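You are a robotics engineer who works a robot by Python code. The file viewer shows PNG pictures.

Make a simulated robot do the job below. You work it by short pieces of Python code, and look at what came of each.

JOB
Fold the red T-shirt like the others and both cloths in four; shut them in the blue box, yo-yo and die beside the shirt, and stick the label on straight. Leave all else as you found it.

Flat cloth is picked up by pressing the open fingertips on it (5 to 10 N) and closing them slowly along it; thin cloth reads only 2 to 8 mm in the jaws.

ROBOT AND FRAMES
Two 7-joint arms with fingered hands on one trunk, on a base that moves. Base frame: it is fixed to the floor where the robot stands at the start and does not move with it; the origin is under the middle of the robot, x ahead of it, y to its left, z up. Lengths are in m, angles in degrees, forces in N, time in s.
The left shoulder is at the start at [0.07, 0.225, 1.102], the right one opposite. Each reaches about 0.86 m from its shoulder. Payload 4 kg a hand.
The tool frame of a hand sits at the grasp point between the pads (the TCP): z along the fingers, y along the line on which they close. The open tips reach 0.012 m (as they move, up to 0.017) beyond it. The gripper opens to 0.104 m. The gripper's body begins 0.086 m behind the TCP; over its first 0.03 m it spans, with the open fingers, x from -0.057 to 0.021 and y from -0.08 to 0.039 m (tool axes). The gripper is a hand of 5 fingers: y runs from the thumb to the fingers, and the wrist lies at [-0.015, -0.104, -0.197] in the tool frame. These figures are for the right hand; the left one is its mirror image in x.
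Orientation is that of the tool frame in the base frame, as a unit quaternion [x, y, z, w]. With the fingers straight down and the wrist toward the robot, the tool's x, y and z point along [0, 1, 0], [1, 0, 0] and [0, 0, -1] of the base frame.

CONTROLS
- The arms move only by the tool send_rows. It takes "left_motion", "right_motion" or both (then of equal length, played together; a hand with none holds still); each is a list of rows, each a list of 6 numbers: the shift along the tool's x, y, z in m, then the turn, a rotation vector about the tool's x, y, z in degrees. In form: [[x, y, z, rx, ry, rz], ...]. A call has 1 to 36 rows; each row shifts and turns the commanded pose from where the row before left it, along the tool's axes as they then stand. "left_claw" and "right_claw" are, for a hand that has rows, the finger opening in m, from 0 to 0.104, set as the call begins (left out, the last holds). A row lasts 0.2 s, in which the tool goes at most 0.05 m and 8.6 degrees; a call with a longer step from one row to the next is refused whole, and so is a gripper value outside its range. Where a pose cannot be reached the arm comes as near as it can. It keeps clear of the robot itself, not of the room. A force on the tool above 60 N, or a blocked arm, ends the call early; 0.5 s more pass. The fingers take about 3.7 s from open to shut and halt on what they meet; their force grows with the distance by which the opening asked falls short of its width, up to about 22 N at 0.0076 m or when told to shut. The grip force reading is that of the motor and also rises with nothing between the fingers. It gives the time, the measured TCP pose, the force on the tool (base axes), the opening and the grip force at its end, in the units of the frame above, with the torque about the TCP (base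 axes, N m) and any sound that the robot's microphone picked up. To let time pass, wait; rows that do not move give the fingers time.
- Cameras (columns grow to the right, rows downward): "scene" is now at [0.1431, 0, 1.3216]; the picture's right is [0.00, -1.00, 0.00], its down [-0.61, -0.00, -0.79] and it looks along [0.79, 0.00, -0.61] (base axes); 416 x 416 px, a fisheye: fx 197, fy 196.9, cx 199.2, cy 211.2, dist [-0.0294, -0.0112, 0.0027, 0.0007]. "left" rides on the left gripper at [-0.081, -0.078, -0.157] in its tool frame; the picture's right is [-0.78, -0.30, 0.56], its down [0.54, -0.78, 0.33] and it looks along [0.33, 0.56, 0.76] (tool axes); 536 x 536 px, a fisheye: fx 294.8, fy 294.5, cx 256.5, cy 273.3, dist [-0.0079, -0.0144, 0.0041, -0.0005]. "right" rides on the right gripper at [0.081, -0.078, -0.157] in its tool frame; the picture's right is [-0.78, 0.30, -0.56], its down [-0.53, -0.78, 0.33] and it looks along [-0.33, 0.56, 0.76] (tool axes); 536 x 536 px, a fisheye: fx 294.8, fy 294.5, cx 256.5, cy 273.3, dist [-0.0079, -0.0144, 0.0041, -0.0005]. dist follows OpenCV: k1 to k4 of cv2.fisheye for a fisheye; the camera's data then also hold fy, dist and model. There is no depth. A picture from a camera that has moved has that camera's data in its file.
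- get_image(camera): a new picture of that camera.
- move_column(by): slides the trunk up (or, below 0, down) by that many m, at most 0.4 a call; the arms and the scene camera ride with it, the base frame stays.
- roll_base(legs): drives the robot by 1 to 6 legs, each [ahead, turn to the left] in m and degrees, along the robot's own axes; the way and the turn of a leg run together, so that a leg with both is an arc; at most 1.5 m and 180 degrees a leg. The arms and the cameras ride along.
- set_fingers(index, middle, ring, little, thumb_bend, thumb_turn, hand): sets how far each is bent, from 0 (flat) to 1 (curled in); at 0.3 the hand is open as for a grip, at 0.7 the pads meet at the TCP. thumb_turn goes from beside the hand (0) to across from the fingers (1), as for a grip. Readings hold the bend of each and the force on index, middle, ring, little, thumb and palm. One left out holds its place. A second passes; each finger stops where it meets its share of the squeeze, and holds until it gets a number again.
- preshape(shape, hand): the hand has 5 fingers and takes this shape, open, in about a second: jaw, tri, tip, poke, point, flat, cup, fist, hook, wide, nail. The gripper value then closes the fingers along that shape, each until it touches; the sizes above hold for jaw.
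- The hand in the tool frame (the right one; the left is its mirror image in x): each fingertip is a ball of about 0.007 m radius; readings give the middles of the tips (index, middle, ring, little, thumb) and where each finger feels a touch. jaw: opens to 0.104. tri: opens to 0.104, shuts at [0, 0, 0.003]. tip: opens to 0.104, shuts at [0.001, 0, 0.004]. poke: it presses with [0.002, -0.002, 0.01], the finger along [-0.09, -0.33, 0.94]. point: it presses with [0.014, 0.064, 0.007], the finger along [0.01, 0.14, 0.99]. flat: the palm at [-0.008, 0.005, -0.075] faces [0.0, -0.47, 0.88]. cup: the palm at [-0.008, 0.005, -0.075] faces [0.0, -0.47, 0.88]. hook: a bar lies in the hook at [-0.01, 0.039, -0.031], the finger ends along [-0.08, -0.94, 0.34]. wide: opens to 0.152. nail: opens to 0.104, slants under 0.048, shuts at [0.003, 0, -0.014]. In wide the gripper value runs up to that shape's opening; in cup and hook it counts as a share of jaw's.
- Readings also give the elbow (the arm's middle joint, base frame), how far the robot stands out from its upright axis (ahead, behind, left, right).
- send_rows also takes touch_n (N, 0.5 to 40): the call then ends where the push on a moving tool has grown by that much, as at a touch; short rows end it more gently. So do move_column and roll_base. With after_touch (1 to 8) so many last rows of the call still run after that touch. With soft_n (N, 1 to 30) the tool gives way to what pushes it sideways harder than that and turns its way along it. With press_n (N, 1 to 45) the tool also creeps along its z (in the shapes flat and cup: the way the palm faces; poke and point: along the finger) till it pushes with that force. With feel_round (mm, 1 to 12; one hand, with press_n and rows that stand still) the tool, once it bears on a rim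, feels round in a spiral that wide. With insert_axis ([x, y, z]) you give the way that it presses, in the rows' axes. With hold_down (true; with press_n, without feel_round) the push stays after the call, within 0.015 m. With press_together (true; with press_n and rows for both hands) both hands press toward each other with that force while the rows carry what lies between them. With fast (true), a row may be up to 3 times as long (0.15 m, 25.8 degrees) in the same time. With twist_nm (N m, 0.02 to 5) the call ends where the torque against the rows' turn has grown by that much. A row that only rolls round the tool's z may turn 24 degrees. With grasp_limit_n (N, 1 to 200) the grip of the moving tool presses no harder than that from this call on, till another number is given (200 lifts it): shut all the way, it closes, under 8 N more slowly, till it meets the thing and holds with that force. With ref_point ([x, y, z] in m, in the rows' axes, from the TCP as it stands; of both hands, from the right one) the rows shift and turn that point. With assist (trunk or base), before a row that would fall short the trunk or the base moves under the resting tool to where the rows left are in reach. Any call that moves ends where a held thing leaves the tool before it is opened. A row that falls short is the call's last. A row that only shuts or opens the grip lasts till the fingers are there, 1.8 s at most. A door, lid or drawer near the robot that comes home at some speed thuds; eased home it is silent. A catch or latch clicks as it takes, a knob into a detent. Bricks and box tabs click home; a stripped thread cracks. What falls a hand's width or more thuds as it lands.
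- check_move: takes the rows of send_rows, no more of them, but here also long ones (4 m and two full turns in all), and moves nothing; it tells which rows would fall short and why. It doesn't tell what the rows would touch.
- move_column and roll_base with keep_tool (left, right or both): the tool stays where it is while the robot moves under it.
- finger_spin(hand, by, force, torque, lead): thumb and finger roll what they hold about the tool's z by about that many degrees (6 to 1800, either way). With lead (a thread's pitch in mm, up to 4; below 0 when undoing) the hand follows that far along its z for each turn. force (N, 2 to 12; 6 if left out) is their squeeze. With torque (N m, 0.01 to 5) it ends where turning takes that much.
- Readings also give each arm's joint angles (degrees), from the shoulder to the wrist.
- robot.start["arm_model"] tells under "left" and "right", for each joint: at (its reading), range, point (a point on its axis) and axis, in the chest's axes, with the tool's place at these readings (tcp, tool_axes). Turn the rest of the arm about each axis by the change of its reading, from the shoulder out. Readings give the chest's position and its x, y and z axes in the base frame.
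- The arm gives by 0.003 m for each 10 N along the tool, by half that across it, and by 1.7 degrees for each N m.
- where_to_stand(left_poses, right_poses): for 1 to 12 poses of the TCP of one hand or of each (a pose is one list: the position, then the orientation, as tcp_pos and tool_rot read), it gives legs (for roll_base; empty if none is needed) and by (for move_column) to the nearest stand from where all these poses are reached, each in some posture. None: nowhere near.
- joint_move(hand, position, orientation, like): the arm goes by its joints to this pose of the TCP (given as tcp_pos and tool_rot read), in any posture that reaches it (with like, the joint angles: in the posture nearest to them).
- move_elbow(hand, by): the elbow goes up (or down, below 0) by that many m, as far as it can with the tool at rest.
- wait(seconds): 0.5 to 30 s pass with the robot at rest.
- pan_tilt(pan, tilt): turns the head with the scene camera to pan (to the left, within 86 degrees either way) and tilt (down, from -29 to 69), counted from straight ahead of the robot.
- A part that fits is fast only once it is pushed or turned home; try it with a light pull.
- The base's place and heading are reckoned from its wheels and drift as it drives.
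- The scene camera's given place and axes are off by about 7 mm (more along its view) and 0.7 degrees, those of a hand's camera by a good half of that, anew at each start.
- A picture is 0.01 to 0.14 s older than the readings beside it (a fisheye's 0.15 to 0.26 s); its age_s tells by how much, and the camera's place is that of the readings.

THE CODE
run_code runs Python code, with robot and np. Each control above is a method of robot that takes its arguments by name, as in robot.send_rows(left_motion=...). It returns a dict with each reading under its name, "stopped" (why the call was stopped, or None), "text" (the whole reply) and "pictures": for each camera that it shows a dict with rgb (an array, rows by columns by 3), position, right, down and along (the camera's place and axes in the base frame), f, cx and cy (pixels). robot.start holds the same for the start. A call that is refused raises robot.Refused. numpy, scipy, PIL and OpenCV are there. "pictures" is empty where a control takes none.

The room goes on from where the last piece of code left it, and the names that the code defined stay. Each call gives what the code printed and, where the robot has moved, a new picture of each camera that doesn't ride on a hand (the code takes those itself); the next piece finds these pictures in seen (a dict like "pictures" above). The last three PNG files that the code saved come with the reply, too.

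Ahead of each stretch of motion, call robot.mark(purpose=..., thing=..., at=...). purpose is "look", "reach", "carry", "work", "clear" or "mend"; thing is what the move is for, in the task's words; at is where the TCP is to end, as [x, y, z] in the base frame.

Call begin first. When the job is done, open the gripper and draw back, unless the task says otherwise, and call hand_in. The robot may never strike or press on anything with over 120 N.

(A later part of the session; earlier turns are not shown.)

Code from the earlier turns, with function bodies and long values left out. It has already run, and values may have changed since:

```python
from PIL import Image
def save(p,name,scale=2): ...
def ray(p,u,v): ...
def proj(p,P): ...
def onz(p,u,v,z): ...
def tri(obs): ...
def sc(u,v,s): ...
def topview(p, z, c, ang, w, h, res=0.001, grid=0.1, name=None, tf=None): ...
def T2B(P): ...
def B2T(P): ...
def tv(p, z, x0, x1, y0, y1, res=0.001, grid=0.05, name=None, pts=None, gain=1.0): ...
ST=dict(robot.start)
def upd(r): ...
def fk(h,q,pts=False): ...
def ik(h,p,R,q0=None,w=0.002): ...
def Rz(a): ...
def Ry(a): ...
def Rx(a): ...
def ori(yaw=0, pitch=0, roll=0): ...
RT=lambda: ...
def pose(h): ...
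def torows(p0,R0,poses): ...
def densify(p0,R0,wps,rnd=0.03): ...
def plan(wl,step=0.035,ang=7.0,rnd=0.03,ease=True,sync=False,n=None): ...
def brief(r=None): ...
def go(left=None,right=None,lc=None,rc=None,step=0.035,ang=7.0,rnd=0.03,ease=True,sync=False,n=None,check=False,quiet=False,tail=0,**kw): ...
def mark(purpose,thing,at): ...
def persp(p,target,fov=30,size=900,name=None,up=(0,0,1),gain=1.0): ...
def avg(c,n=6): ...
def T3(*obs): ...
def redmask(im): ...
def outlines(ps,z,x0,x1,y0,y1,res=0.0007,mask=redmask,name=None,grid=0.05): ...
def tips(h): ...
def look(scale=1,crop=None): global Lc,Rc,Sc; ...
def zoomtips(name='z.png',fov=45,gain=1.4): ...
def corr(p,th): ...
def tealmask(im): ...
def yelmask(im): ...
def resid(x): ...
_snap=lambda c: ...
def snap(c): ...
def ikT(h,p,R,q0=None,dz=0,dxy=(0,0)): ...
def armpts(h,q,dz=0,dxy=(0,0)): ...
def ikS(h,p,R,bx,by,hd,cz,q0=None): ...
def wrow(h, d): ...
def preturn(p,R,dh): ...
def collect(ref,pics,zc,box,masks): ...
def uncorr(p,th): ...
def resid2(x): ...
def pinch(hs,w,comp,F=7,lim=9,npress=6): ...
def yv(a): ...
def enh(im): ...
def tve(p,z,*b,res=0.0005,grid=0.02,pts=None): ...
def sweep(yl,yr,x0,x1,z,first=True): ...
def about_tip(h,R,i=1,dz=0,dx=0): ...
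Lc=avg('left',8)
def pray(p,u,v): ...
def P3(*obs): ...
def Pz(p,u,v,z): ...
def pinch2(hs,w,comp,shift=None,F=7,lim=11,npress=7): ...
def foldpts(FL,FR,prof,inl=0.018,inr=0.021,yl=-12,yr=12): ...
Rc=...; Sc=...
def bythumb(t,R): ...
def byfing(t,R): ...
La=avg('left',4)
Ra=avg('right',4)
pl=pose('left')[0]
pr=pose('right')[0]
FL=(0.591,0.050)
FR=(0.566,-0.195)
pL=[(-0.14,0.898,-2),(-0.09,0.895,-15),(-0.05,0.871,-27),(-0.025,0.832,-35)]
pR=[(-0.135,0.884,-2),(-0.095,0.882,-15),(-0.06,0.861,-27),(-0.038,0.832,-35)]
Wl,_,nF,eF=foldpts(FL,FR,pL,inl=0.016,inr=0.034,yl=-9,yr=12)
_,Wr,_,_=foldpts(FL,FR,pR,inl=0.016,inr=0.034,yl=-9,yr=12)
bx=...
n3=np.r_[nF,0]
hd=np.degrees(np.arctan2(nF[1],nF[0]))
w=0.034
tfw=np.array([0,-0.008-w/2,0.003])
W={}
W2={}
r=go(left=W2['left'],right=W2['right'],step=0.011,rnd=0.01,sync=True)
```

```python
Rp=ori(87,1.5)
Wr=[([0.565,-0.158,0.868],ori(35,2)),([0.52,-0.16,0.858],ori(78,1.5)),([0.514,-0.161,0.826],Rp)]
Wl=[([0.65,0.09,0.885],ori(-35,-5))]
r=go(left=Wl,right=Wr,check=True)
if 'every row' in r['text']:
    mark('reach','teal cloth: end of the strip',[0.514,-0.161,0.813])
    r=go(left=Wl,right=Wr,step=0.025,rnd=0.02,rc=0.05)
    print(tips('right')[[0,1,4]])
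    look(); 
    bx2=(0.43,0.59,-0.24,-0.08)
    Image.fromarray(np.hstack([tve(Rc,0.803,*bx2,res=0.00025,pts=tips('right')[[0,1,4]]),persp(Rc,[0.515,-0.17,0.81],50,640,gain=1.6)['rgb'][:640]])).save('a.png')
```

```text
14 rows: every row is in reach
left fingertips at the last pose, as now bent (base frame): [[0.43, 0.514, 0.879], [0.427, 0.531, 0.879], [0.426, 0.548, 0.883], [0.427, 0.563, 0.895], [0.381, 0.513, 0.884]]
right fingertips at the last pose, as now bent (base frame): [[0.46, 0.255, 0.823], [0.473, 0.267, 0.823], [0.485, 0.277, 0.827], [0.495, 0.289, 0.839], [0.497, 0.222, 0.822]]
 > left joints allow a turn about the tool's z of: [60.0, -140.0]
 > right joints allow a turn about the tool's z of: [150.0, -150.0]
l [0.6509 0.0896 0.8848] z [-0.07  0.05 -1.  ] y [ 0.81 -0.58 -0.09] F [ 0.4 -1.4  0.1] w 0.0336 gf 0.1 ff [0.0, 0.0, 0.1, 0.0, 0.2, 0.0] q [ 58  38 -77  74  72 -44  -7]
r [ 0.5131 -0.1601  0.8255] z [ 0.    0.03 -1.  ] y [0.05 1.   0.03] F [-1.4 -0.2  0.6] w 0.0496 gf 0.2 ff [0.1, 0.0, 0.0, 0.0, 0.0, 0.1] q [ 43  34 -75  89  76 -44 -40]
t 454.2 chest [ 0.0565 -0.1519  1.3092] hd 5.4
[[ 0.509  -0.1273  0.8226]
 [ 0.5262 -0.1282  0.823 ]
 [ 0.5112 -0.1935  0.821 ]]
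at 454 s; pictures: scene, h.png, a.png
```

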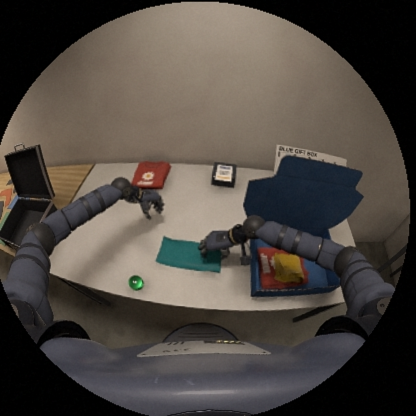

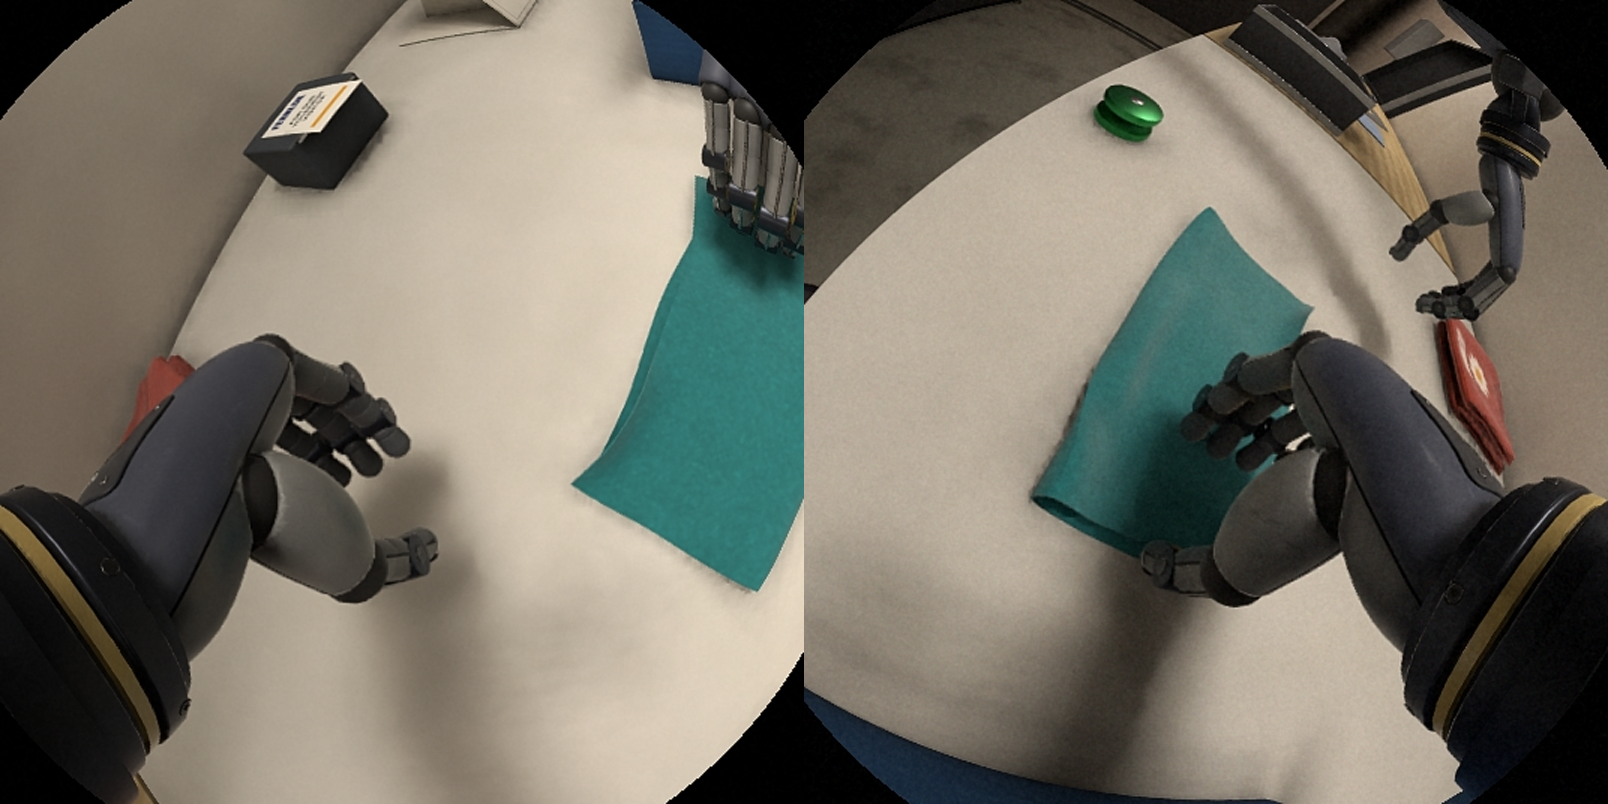

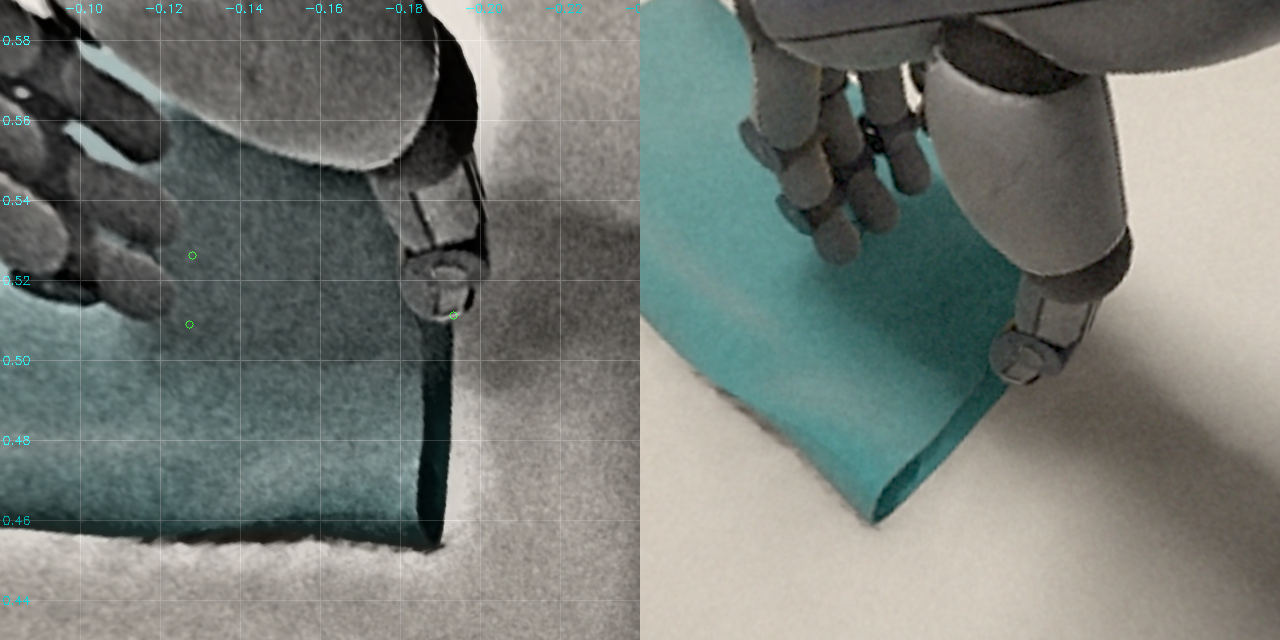

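```python
go(right=[([0.514,-0.162,0.819],ori(87,0.5))],n=1,quiet=True)
print(tips('right')[[0,1,4]])
pinch2(['right'],0.05,{'right':[0.001,0.018,0]},F=8,lim=12,npress=5)
look(); zoomtips()
Image.fromarray(np.hstack([tv(p,0.804,*bx,0.00055,gain=1.3,grid=0.02) for p in (Lc,Sc,Rc)])).save('a.png')
```

```text
[[ 0.5103 -0.1292  0.8153]
 [ 0.5274 -0.1301  0.8156]
 [ 0.5125 -0.1954  0.8153]]
right pressed [ 0.5146 -0.1611  0.812 ] [-0.3, -1.4, 8.3] [[0.5102, -0.1294, 0.8088], [0.5266, -0.1308, 0.8093], [0.5127, -0.1945, 0.808]]
 > left_mean force: [1.78, 0.88, 0.39]
 > right_mean force: [0.1, 0.9, 7.9]
 > right joints allow a turn about the tool's z of: [140.0, -150.0]
l [0.6499 0.0893 0.8852] z [-0.07  0.05 -1.  ] y [ 0.81 -0.58 -0.09] F [ 1.9 -0.6  0.5] w 0.0336 gf 0.0 ff [0.0, 0.1, 0.1, 0.1, 0.0, 0.0] q [ 58  38 -77  74  72 -44  -7]
r [ 0.5159 -0.1433  0.8128] z [ 0.    0.01 -1.  ] y [0.05 1.   0.01] F [1.  0.4 8.4] w 0.0 gf 12.2 ff [0.1, 0.1, 0.0, 0.0, 0.1, 0.0] q [ 43  31 -76  86  74 -44 -39]
t 459.0 chest [ 0.0558 -0.1519  1.3092] hd 5.4
right [[0.0047, 0.0069, 0.0038], [-0.0109, 0.0056, 0.0043], [0.0005, -0.0083, 0.0022]]
at 459 s; pictures: scene, h.png, z.png, a.png
```

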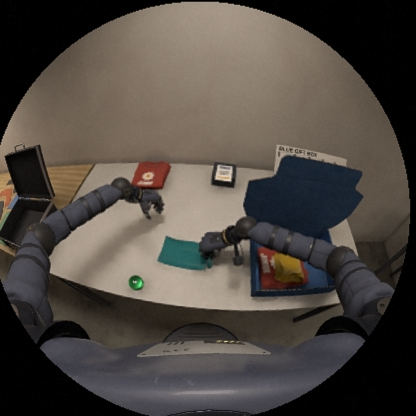

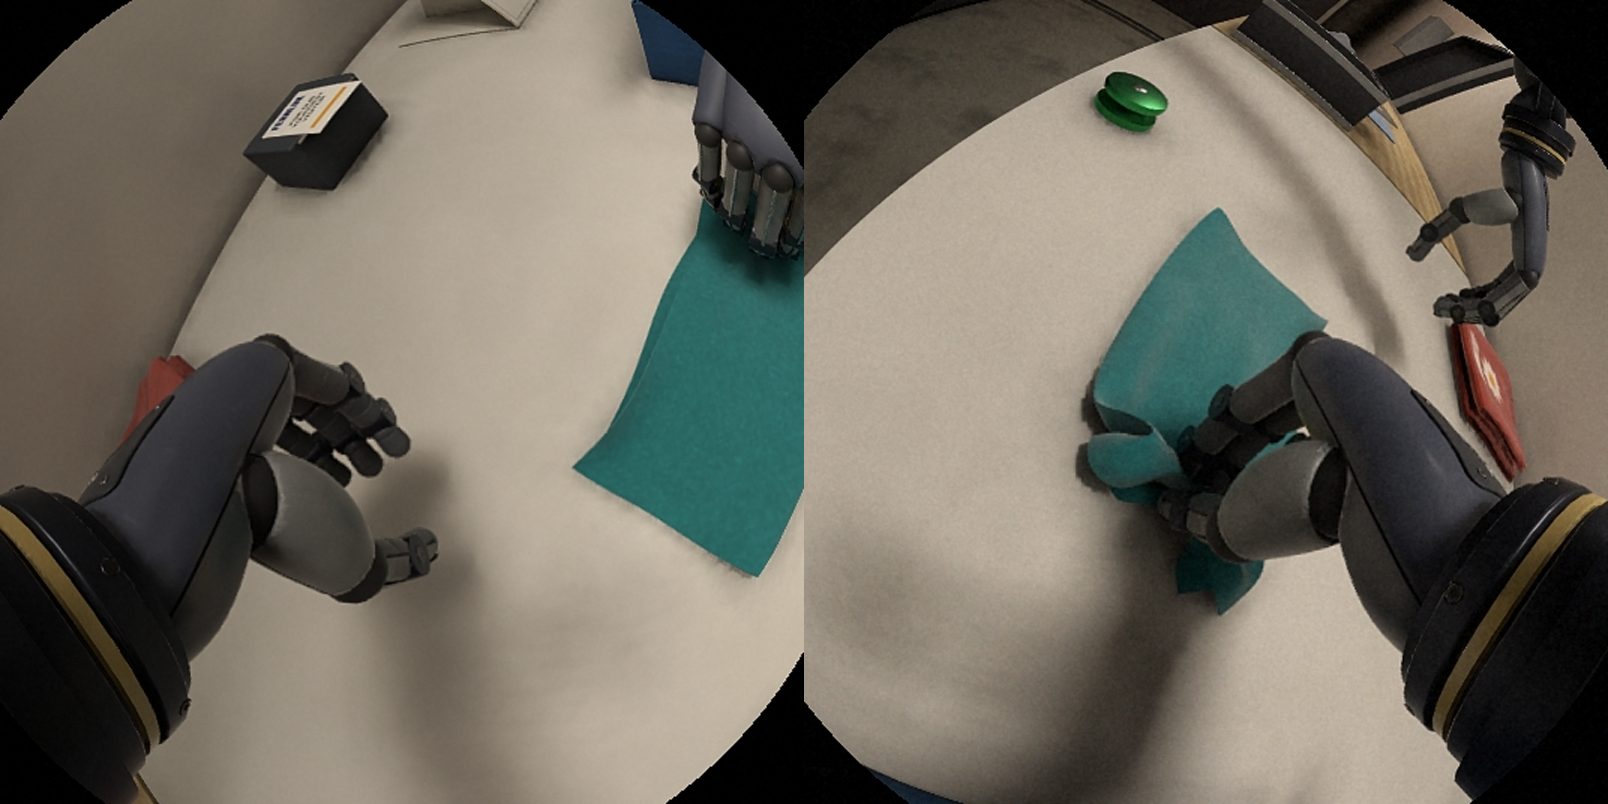

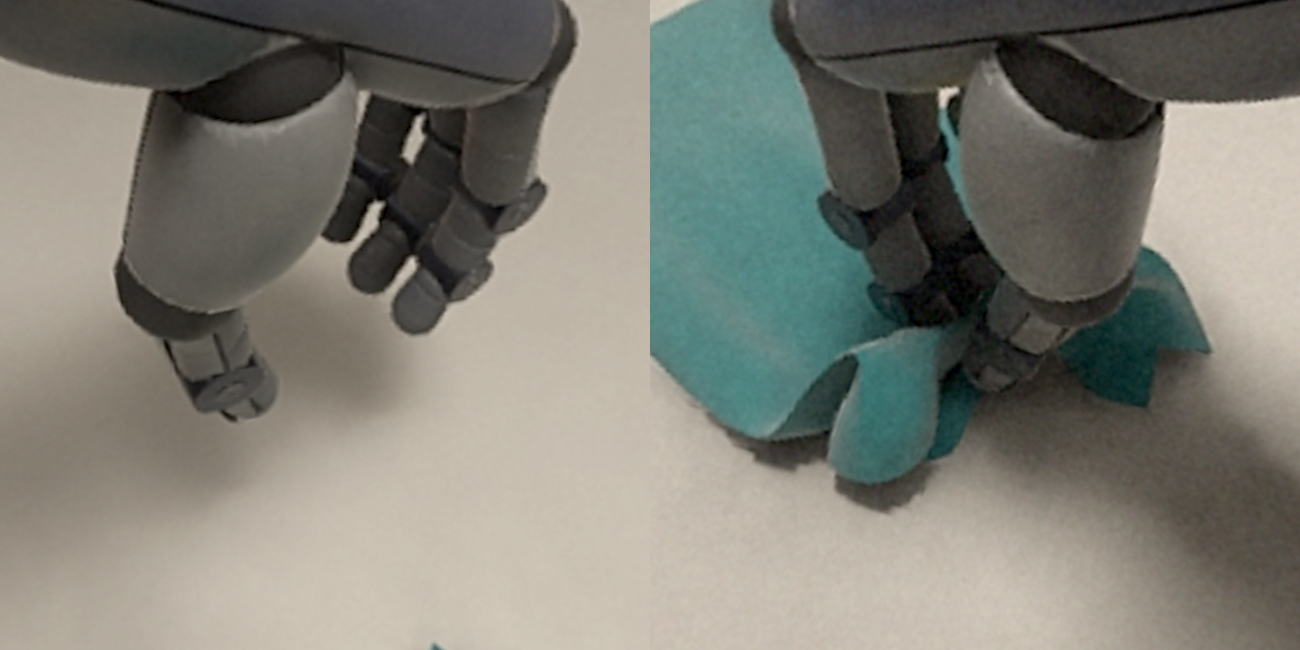

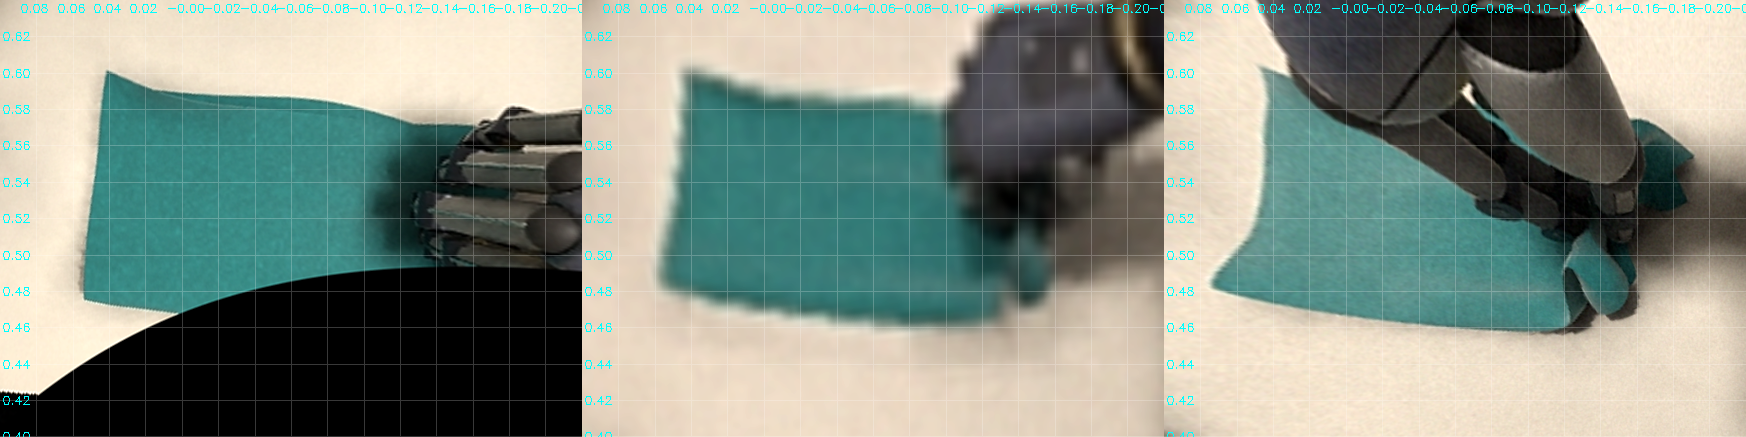

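```python
pr,Rr=pose('right')
mark('carry','teal cloth',[0.48,-0.37,1.10])
r=go(right=[(pr+[0,0.004,0.03],None),(pr+[-0.004,0.014,0.085],None)],step=0.015)
look()
Image.fromarray(np.hstack([persp(Lc,[0.54,-0.09,0.84],45,800,gain=1.4)['rgb'],persp(Rc,[0.52,-0.11,0.85],60,800,gain=1.7)['rgb']])).save('z.png')
print(ST['right_fingertips'])
```

```text
> right joints allow a turn about the tool's z of: [130.0, -160.0]
l [0.6503 0.0897 0.8848] z [-0.07  0.05 -1.  ] y [ 0.81 -0.58 -0.09] F [-0.1 -0.1  0.7] w 0.0336 gf 0.2 ff [0.0, 0.0, 0.0, 0.0, 0.0, 0.0] q [ 58  38 -77  74  72 -44  -7]
r [ 0.5114 -0.1305  0.8934] z [-0.    0.01 -1.  ] y [0.05 1.   0.01] F [-0.3  1.  -0.9] w 0.0 gf 12.1 ff [0.1, 0.1, 0.0, 0.1, 0.0, 0.1] q [ 48  33 -73  97  71 -52 -27]
t 460.9 chest [ 0.0565 -0.1518  1.3092] hd 5.4
[[0.0058, 0.0083, 0.0042], [-0.0117, 0.0035, 0.0039], [-0.027, 0.0001, 0.0001], [-0.0431, 0.0027, -0.012], [0.0, -0.0063, 0.0031]]
at 461 s; pictures: scene, h.png, z.png
```

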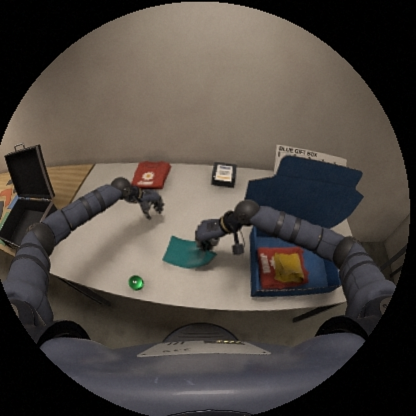

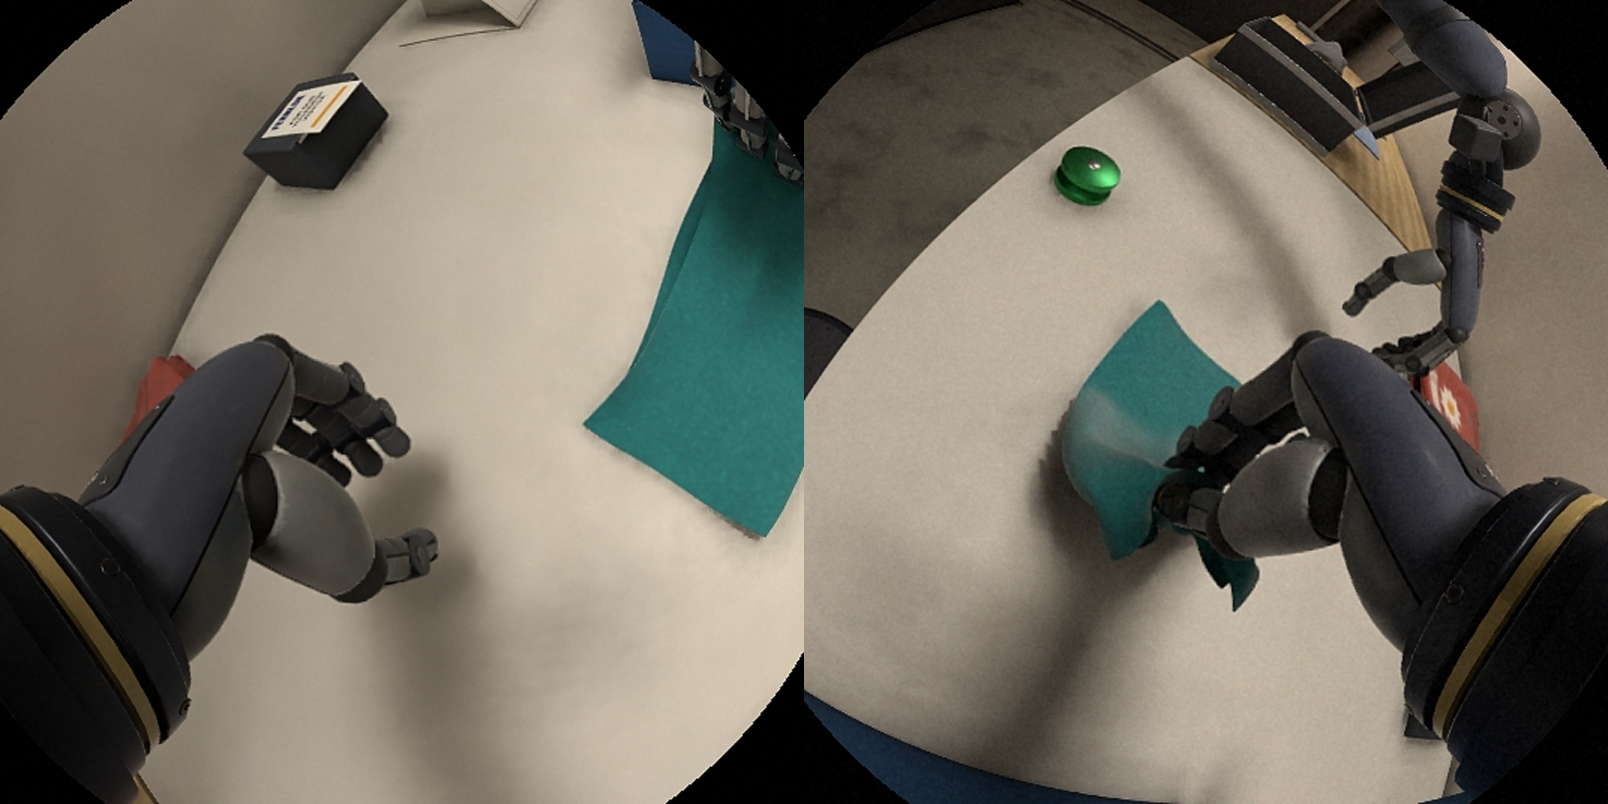

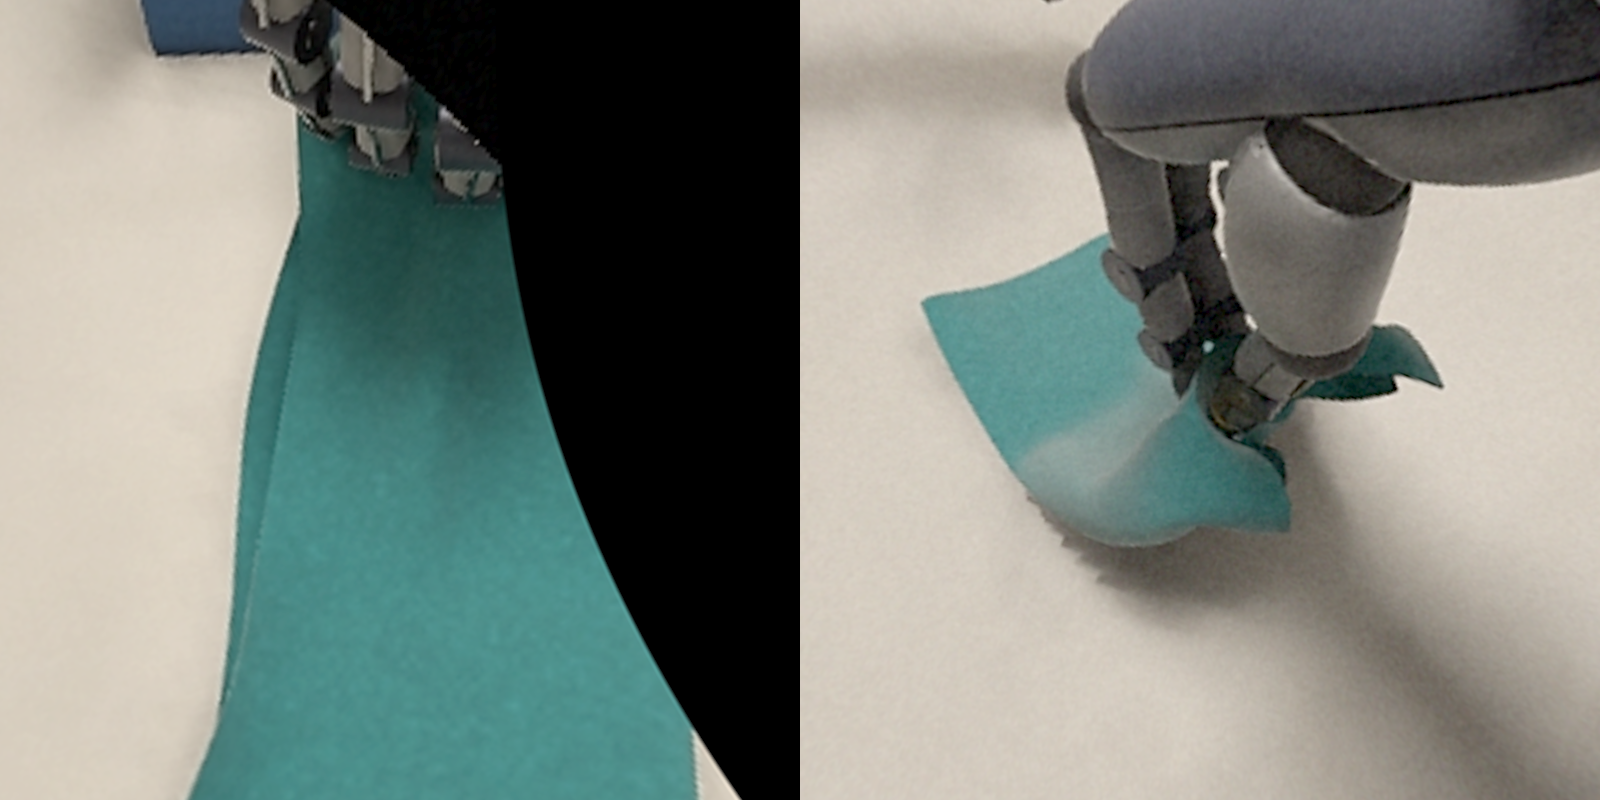

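```python
W=[([0.50,-0.10,0.99],ori(88,2)),([0.485,-0.15,1.115],ori(89,5)),([0.478,-0.375,1.115],ori(91,10))]
r=go(right=W,check=True)
if 'every row' in r['text']:
    r=go(right=W,step=0.02,rnd=0.06,tail=3)
    look()
    c=pose('right')[0]+[0,0,-0.13]
    A=persp(Rc,c,55,800,gain=1.7); B=persp(Sc,c,38,800,gain=1.6)
    Image.fromarray(np.hstack([A['rgb'],B['rgb']])).save('z.png')
```

```text
15 rows: every row is in reach
right fingertips at the last pose, as now bent (base frame): [[0.593, 0.064, 1.112], [0.608, 0.073, 1.112], [0.624, 0.082, 1.115], [0.634, 0.092, 1.127], [0.607, 0.057, 1.111]]
 > left_mean force: [-0.01, -0.32, 1.33]
 > right_mean force: [-0.14, -0.56, 0.1]
 > right joints allow a turn about the tool's z of: [80.0, -150.0]
l [0.6503 0.0896 0.8848] z [-0.07  0.05 -1.  ] y [ 0.81 -0.58 -0.09] F [-0.3 -0.1  1.3] w 0.0336 gf 0.1 ff [0.0, 0.0, 0.1, 0.0, 0.0, 0.0] q [ 58  38 -77  74  72 -44  -7]
r [ 0.4778 -0.375   1.1147] z [-0.    0.17 -0.99] y [-0.01  0.99  0.17] F [-0.7 -0.3  0.1] w 0.0 gf 12.5 ff [0.0, 0.0, 0.0, 0.1, 0.1, 0.0] q [ 46  80 -45 116 124 -67 -60]
t 466.7 chest [ 0.0565 -0.1521  1.3088] hd 5.4
at 468 s; pictures: scene, h.png, z.png
```

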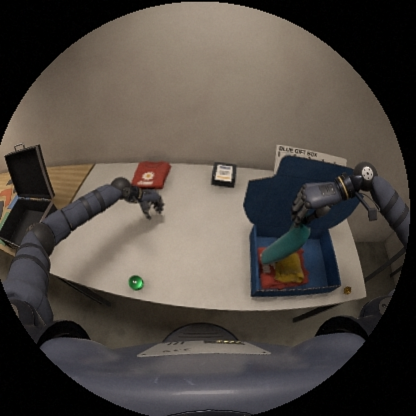

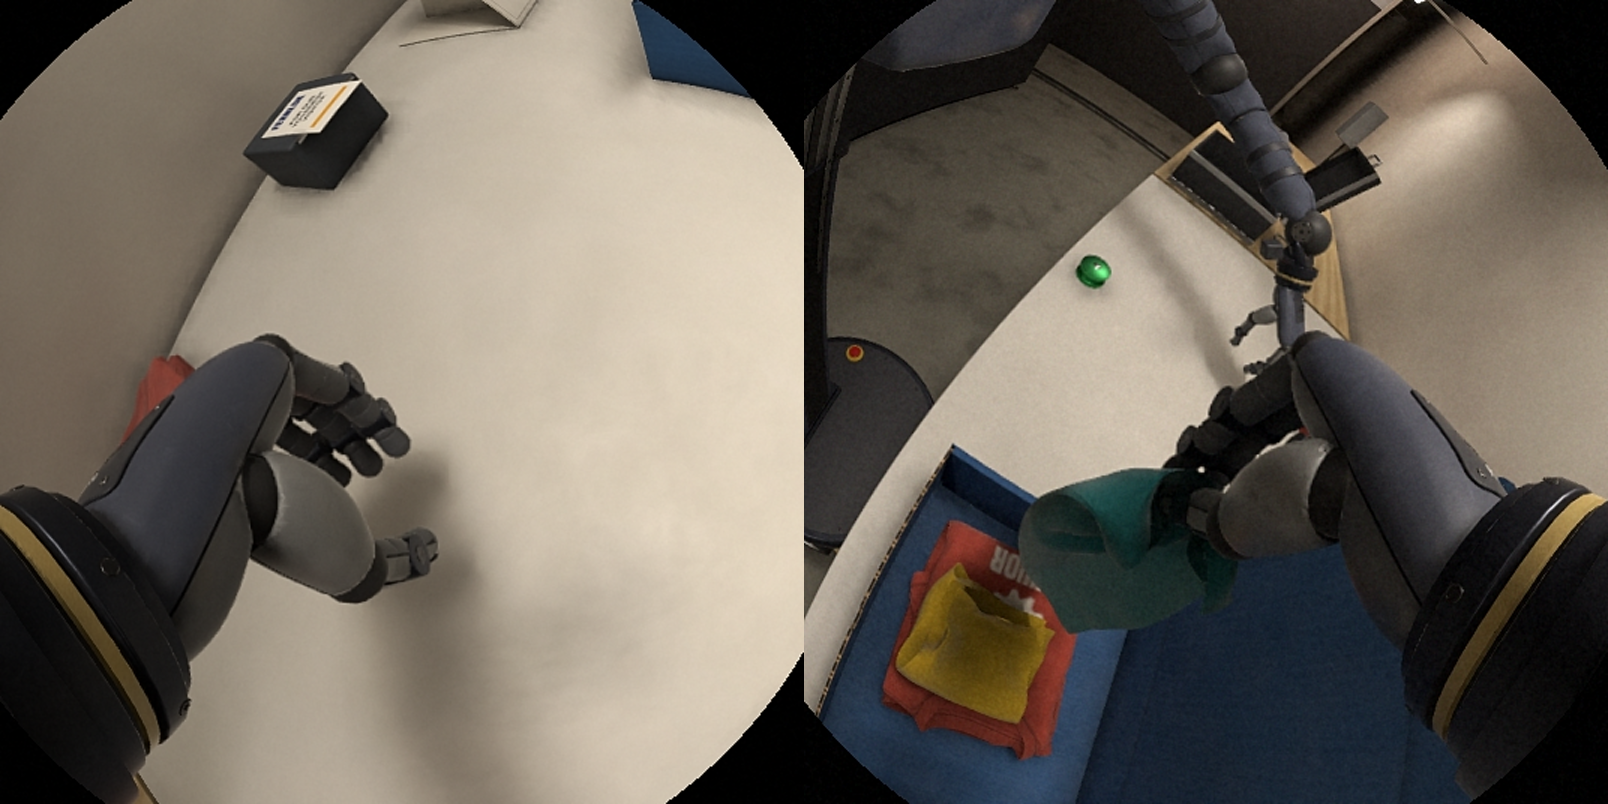

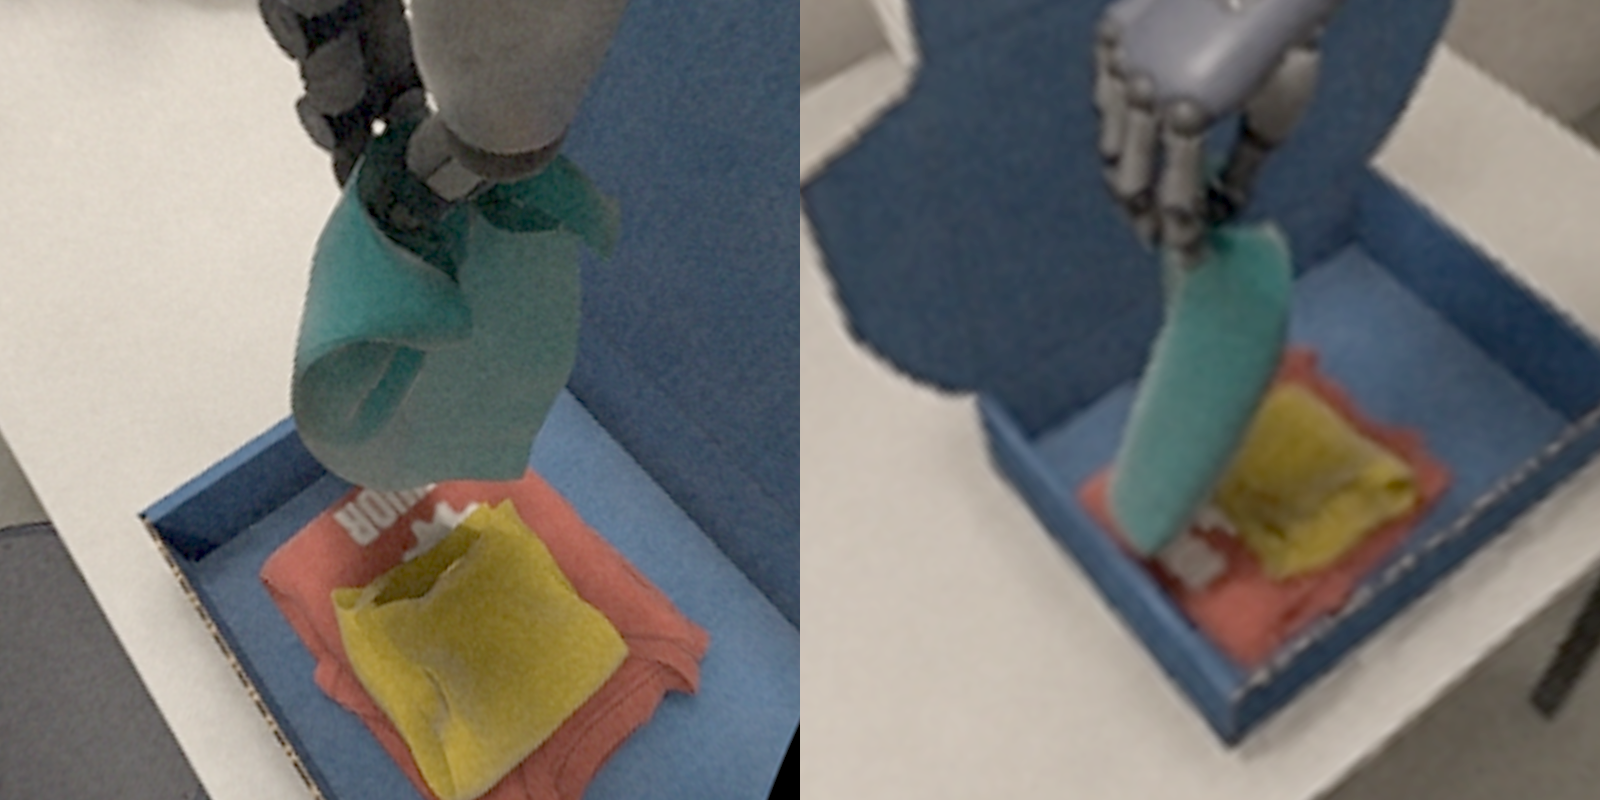

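```python
ims=[]
import time
for i in range(3):
    a=snap('right'); b=snap('scene')
    ims.append(np.vstack([persp(a,c,55,500,gain=1.7)['rgb'],persp(b,c,38,500,gain=1.6)['rgb']]))
Image.fromarray(np.hstack(ims)).save('a.png')
Ra=avg('right',3); Sa=avg('scene',4)
A=persp(Ra,c,50,900,gain=1.8); B=persp(Sa,c,30,900,gain=1.7)
Image.fromarray(np.hstack([A['rgb'],B['rgb']])).save('z.png')
```

```text
at 468 s; pictures: a.png, z.png
```

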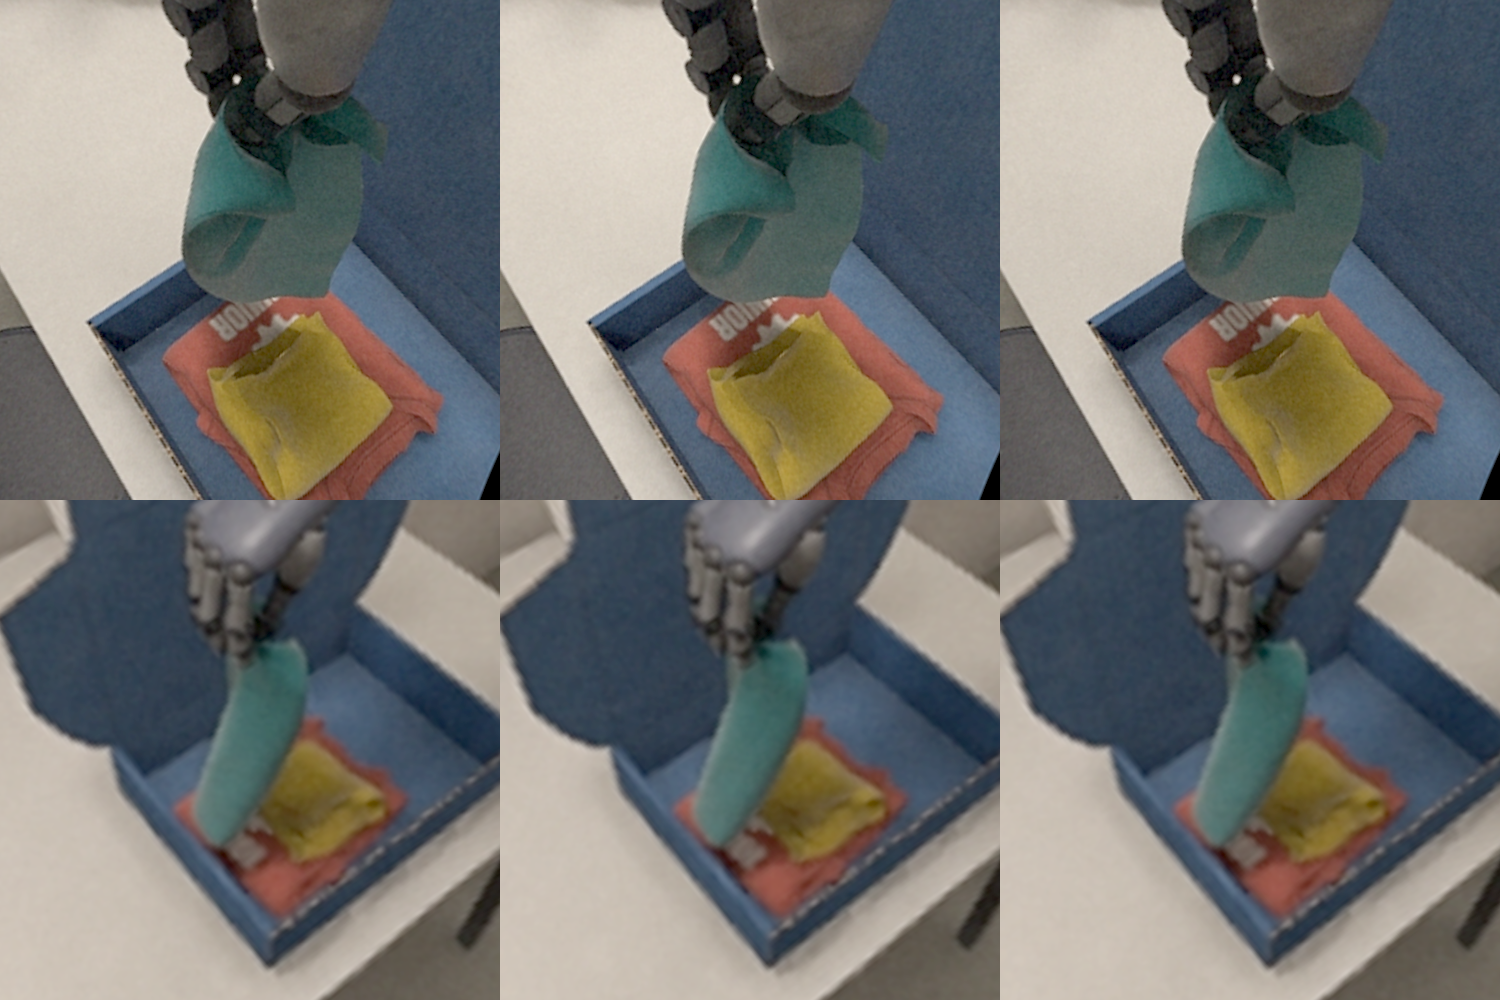

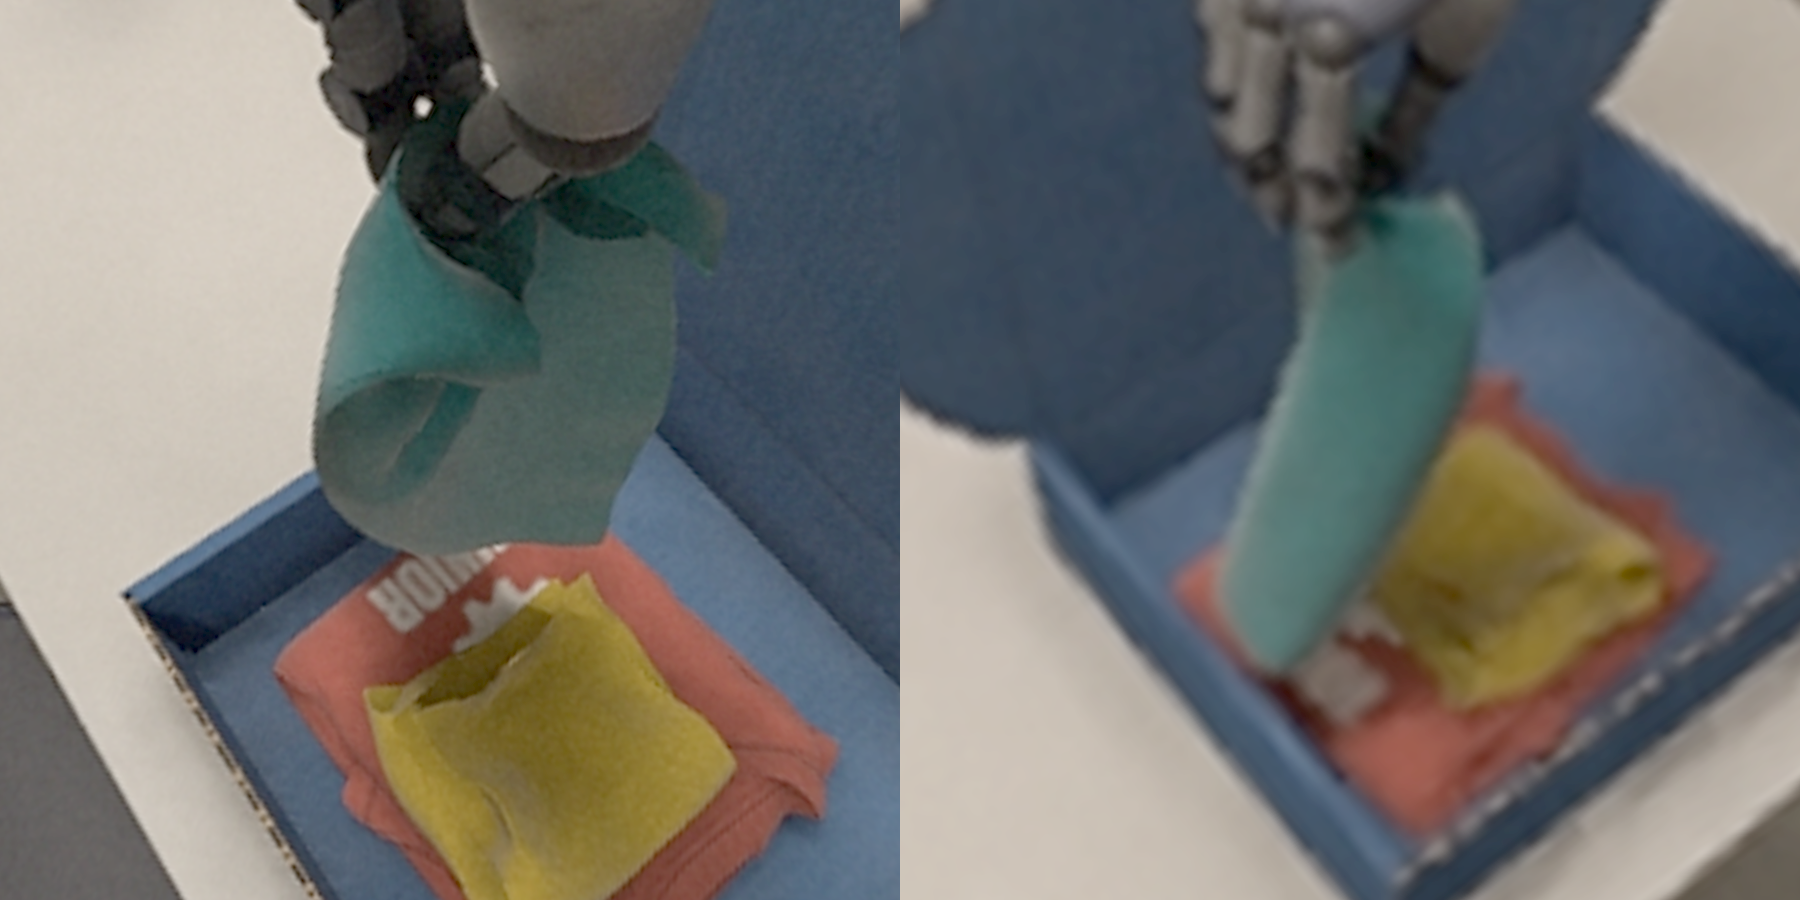

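```python
for a in [(320,450),(335,505),(360,535),(400,550)]:
    for b in [(375,668),(335,625),(400,655)]:
        print(a,b,P3((A,*a),(B,*b)))
p0=pose('right')[0]
for z in (0.88,0.90,0.92,0.94): 
    q=Pz(A,605,545,z); print(z,q,round(np.linalg.norm(q-p0),3))
```

```text
(320, 450) (375, 668) (array([ 0.4563, -0.3167,  0.9146]), [0.0022, 0.0022])
(320, 450) (335, 625) (array([ 0.4651, -0.3159,  0.9245]), [0.0091, 0.0091])
(320, 450) (400, 655) (array([ 0.4517, -0.3235,  0.9266]), [0.0046, 0.0046])
(335, 505) (375, 668) (array([ 0.4589, -0.3261,  0.8907]), [0.0058, 0.0058])
(335, 505) (335, 625) (array([ 0.4671, -0.3253,  0.9041]), [0.0174, 0.0174])
(335, 505) (400, 655) (array([ 0.4542, -0.3328,  0.9034]), [0.003, 0.003])
(360, 535) (375, 668) (array([ 0.4656, -0.3337,  0.8692]), [0.0089, 0.0089])
(360, 535) (335, 625) (array([ 0.4736, -0.3328,  0.8847]), [0.0207, 0.0207])
(360, 535) (400, 655) (array([ 0.4606, -0.3404,  0.8829]), [0.0059, 0.0059])
(400, 550) (375, 668) (array([ 0.4791, -0.3417,  0.8421]), [0.0076, 0.0076])
(400, 550) (335, 625) (array([ 0.4871, -0.3404,  0.8589]), [0.02, 0.02])
(400, 550) (400, 655) (array([ 0.4734, -0.3483,  0.8576]), [0.0046, 0.0046])
0.88 [ 0.5337 -0.4085  0.88  ] 0.244
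0.9 [ 0.5263 -0.4124  0.9   ] 0.223
0.92 [ 0.5189 -0.4164  0.92  ] 0.203
0.94 [ 0.5115 -0.4203  0.94  ] 0.184
at 468 s; pictures: none, as the robot has not moved
```

```python
W=[([0.478,-0.375,1.058],ori(119,0))]
W2=[([0.478,-0.378,1.037],ori(119,0)),([0.478,-0.45,0.995],ori(108,3)),([0.476,-0.535,0.945],ori(95,5))]
r=go(right=W+W2,check=True)
print(ikS('right',W[0][0],W[0][1],0.0565,-0.152,5.4,1.3094))
if 'every row' in r['text']:
    r=go(right=W,step=0.015,ang=4,tail=3)
    Ra=avg('right',2); Sa=avg('scene',3); c=pose('right')[0]+[0,0,-0.14]
    A=persp(Ra,c,50,900,gain=1.8); B=persp(Sa,c,30,900,gain=1.7)
    Image.fromarray(np.hstack([A['rgb'],B['rgb']])).save('z.png')
```

```text
13 rows: every row is in reach
right fingertips at the last pose, as now bent (base frame): [[0.703, -0.052, 0.941], [0.717, -0.042, 0.941], [0.732, -0.032, 0.944], [0.741, -0.02, 0.956], [0.717, -0.058, 0.941]]
[ 65  69 -70 108 117 -81 -79] e=0.000 a=0 elbow [ 0.3  -0.66  1.26] wrist [ 0.54 -0.46  1.26]
 > left_mean force: [0.23, 0.04, 0.85]
 > right_mean force: [0.13, 0.64, 0.97]
 > right joints allow a turn about the tool's z of: [110.0, -130.0]
l [0.6504 0.0895 0.8847] z [-0.07  0.05 -1.  ] y [ 0.81 -0.58 -0.09] F [ 0.2 -0.2  0.8] w 0.0336 gf 0.0 ff [0.0, 0.0, 0.1, 0.1, 0.0, 0.0] q [ 58  38 -77  74  72 -44  -7]
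r [ 0.4781 -0.3743  1.0575] z [-0.    0.01 -1.  ] y [-0.49  0.87  0.01] F [0.6 0.4 1.1] w 0.0 gf 12.1 ff [0.0, 0.0, 0.0, 0.0, 0.0, 0.1] q [ 51  66 -52 108 113 -87 -76]
t 470.8 chest [ 0.0565 -0.1521  1.3097] hd 5.4
at 471 s; pictures: scene, z.png
```

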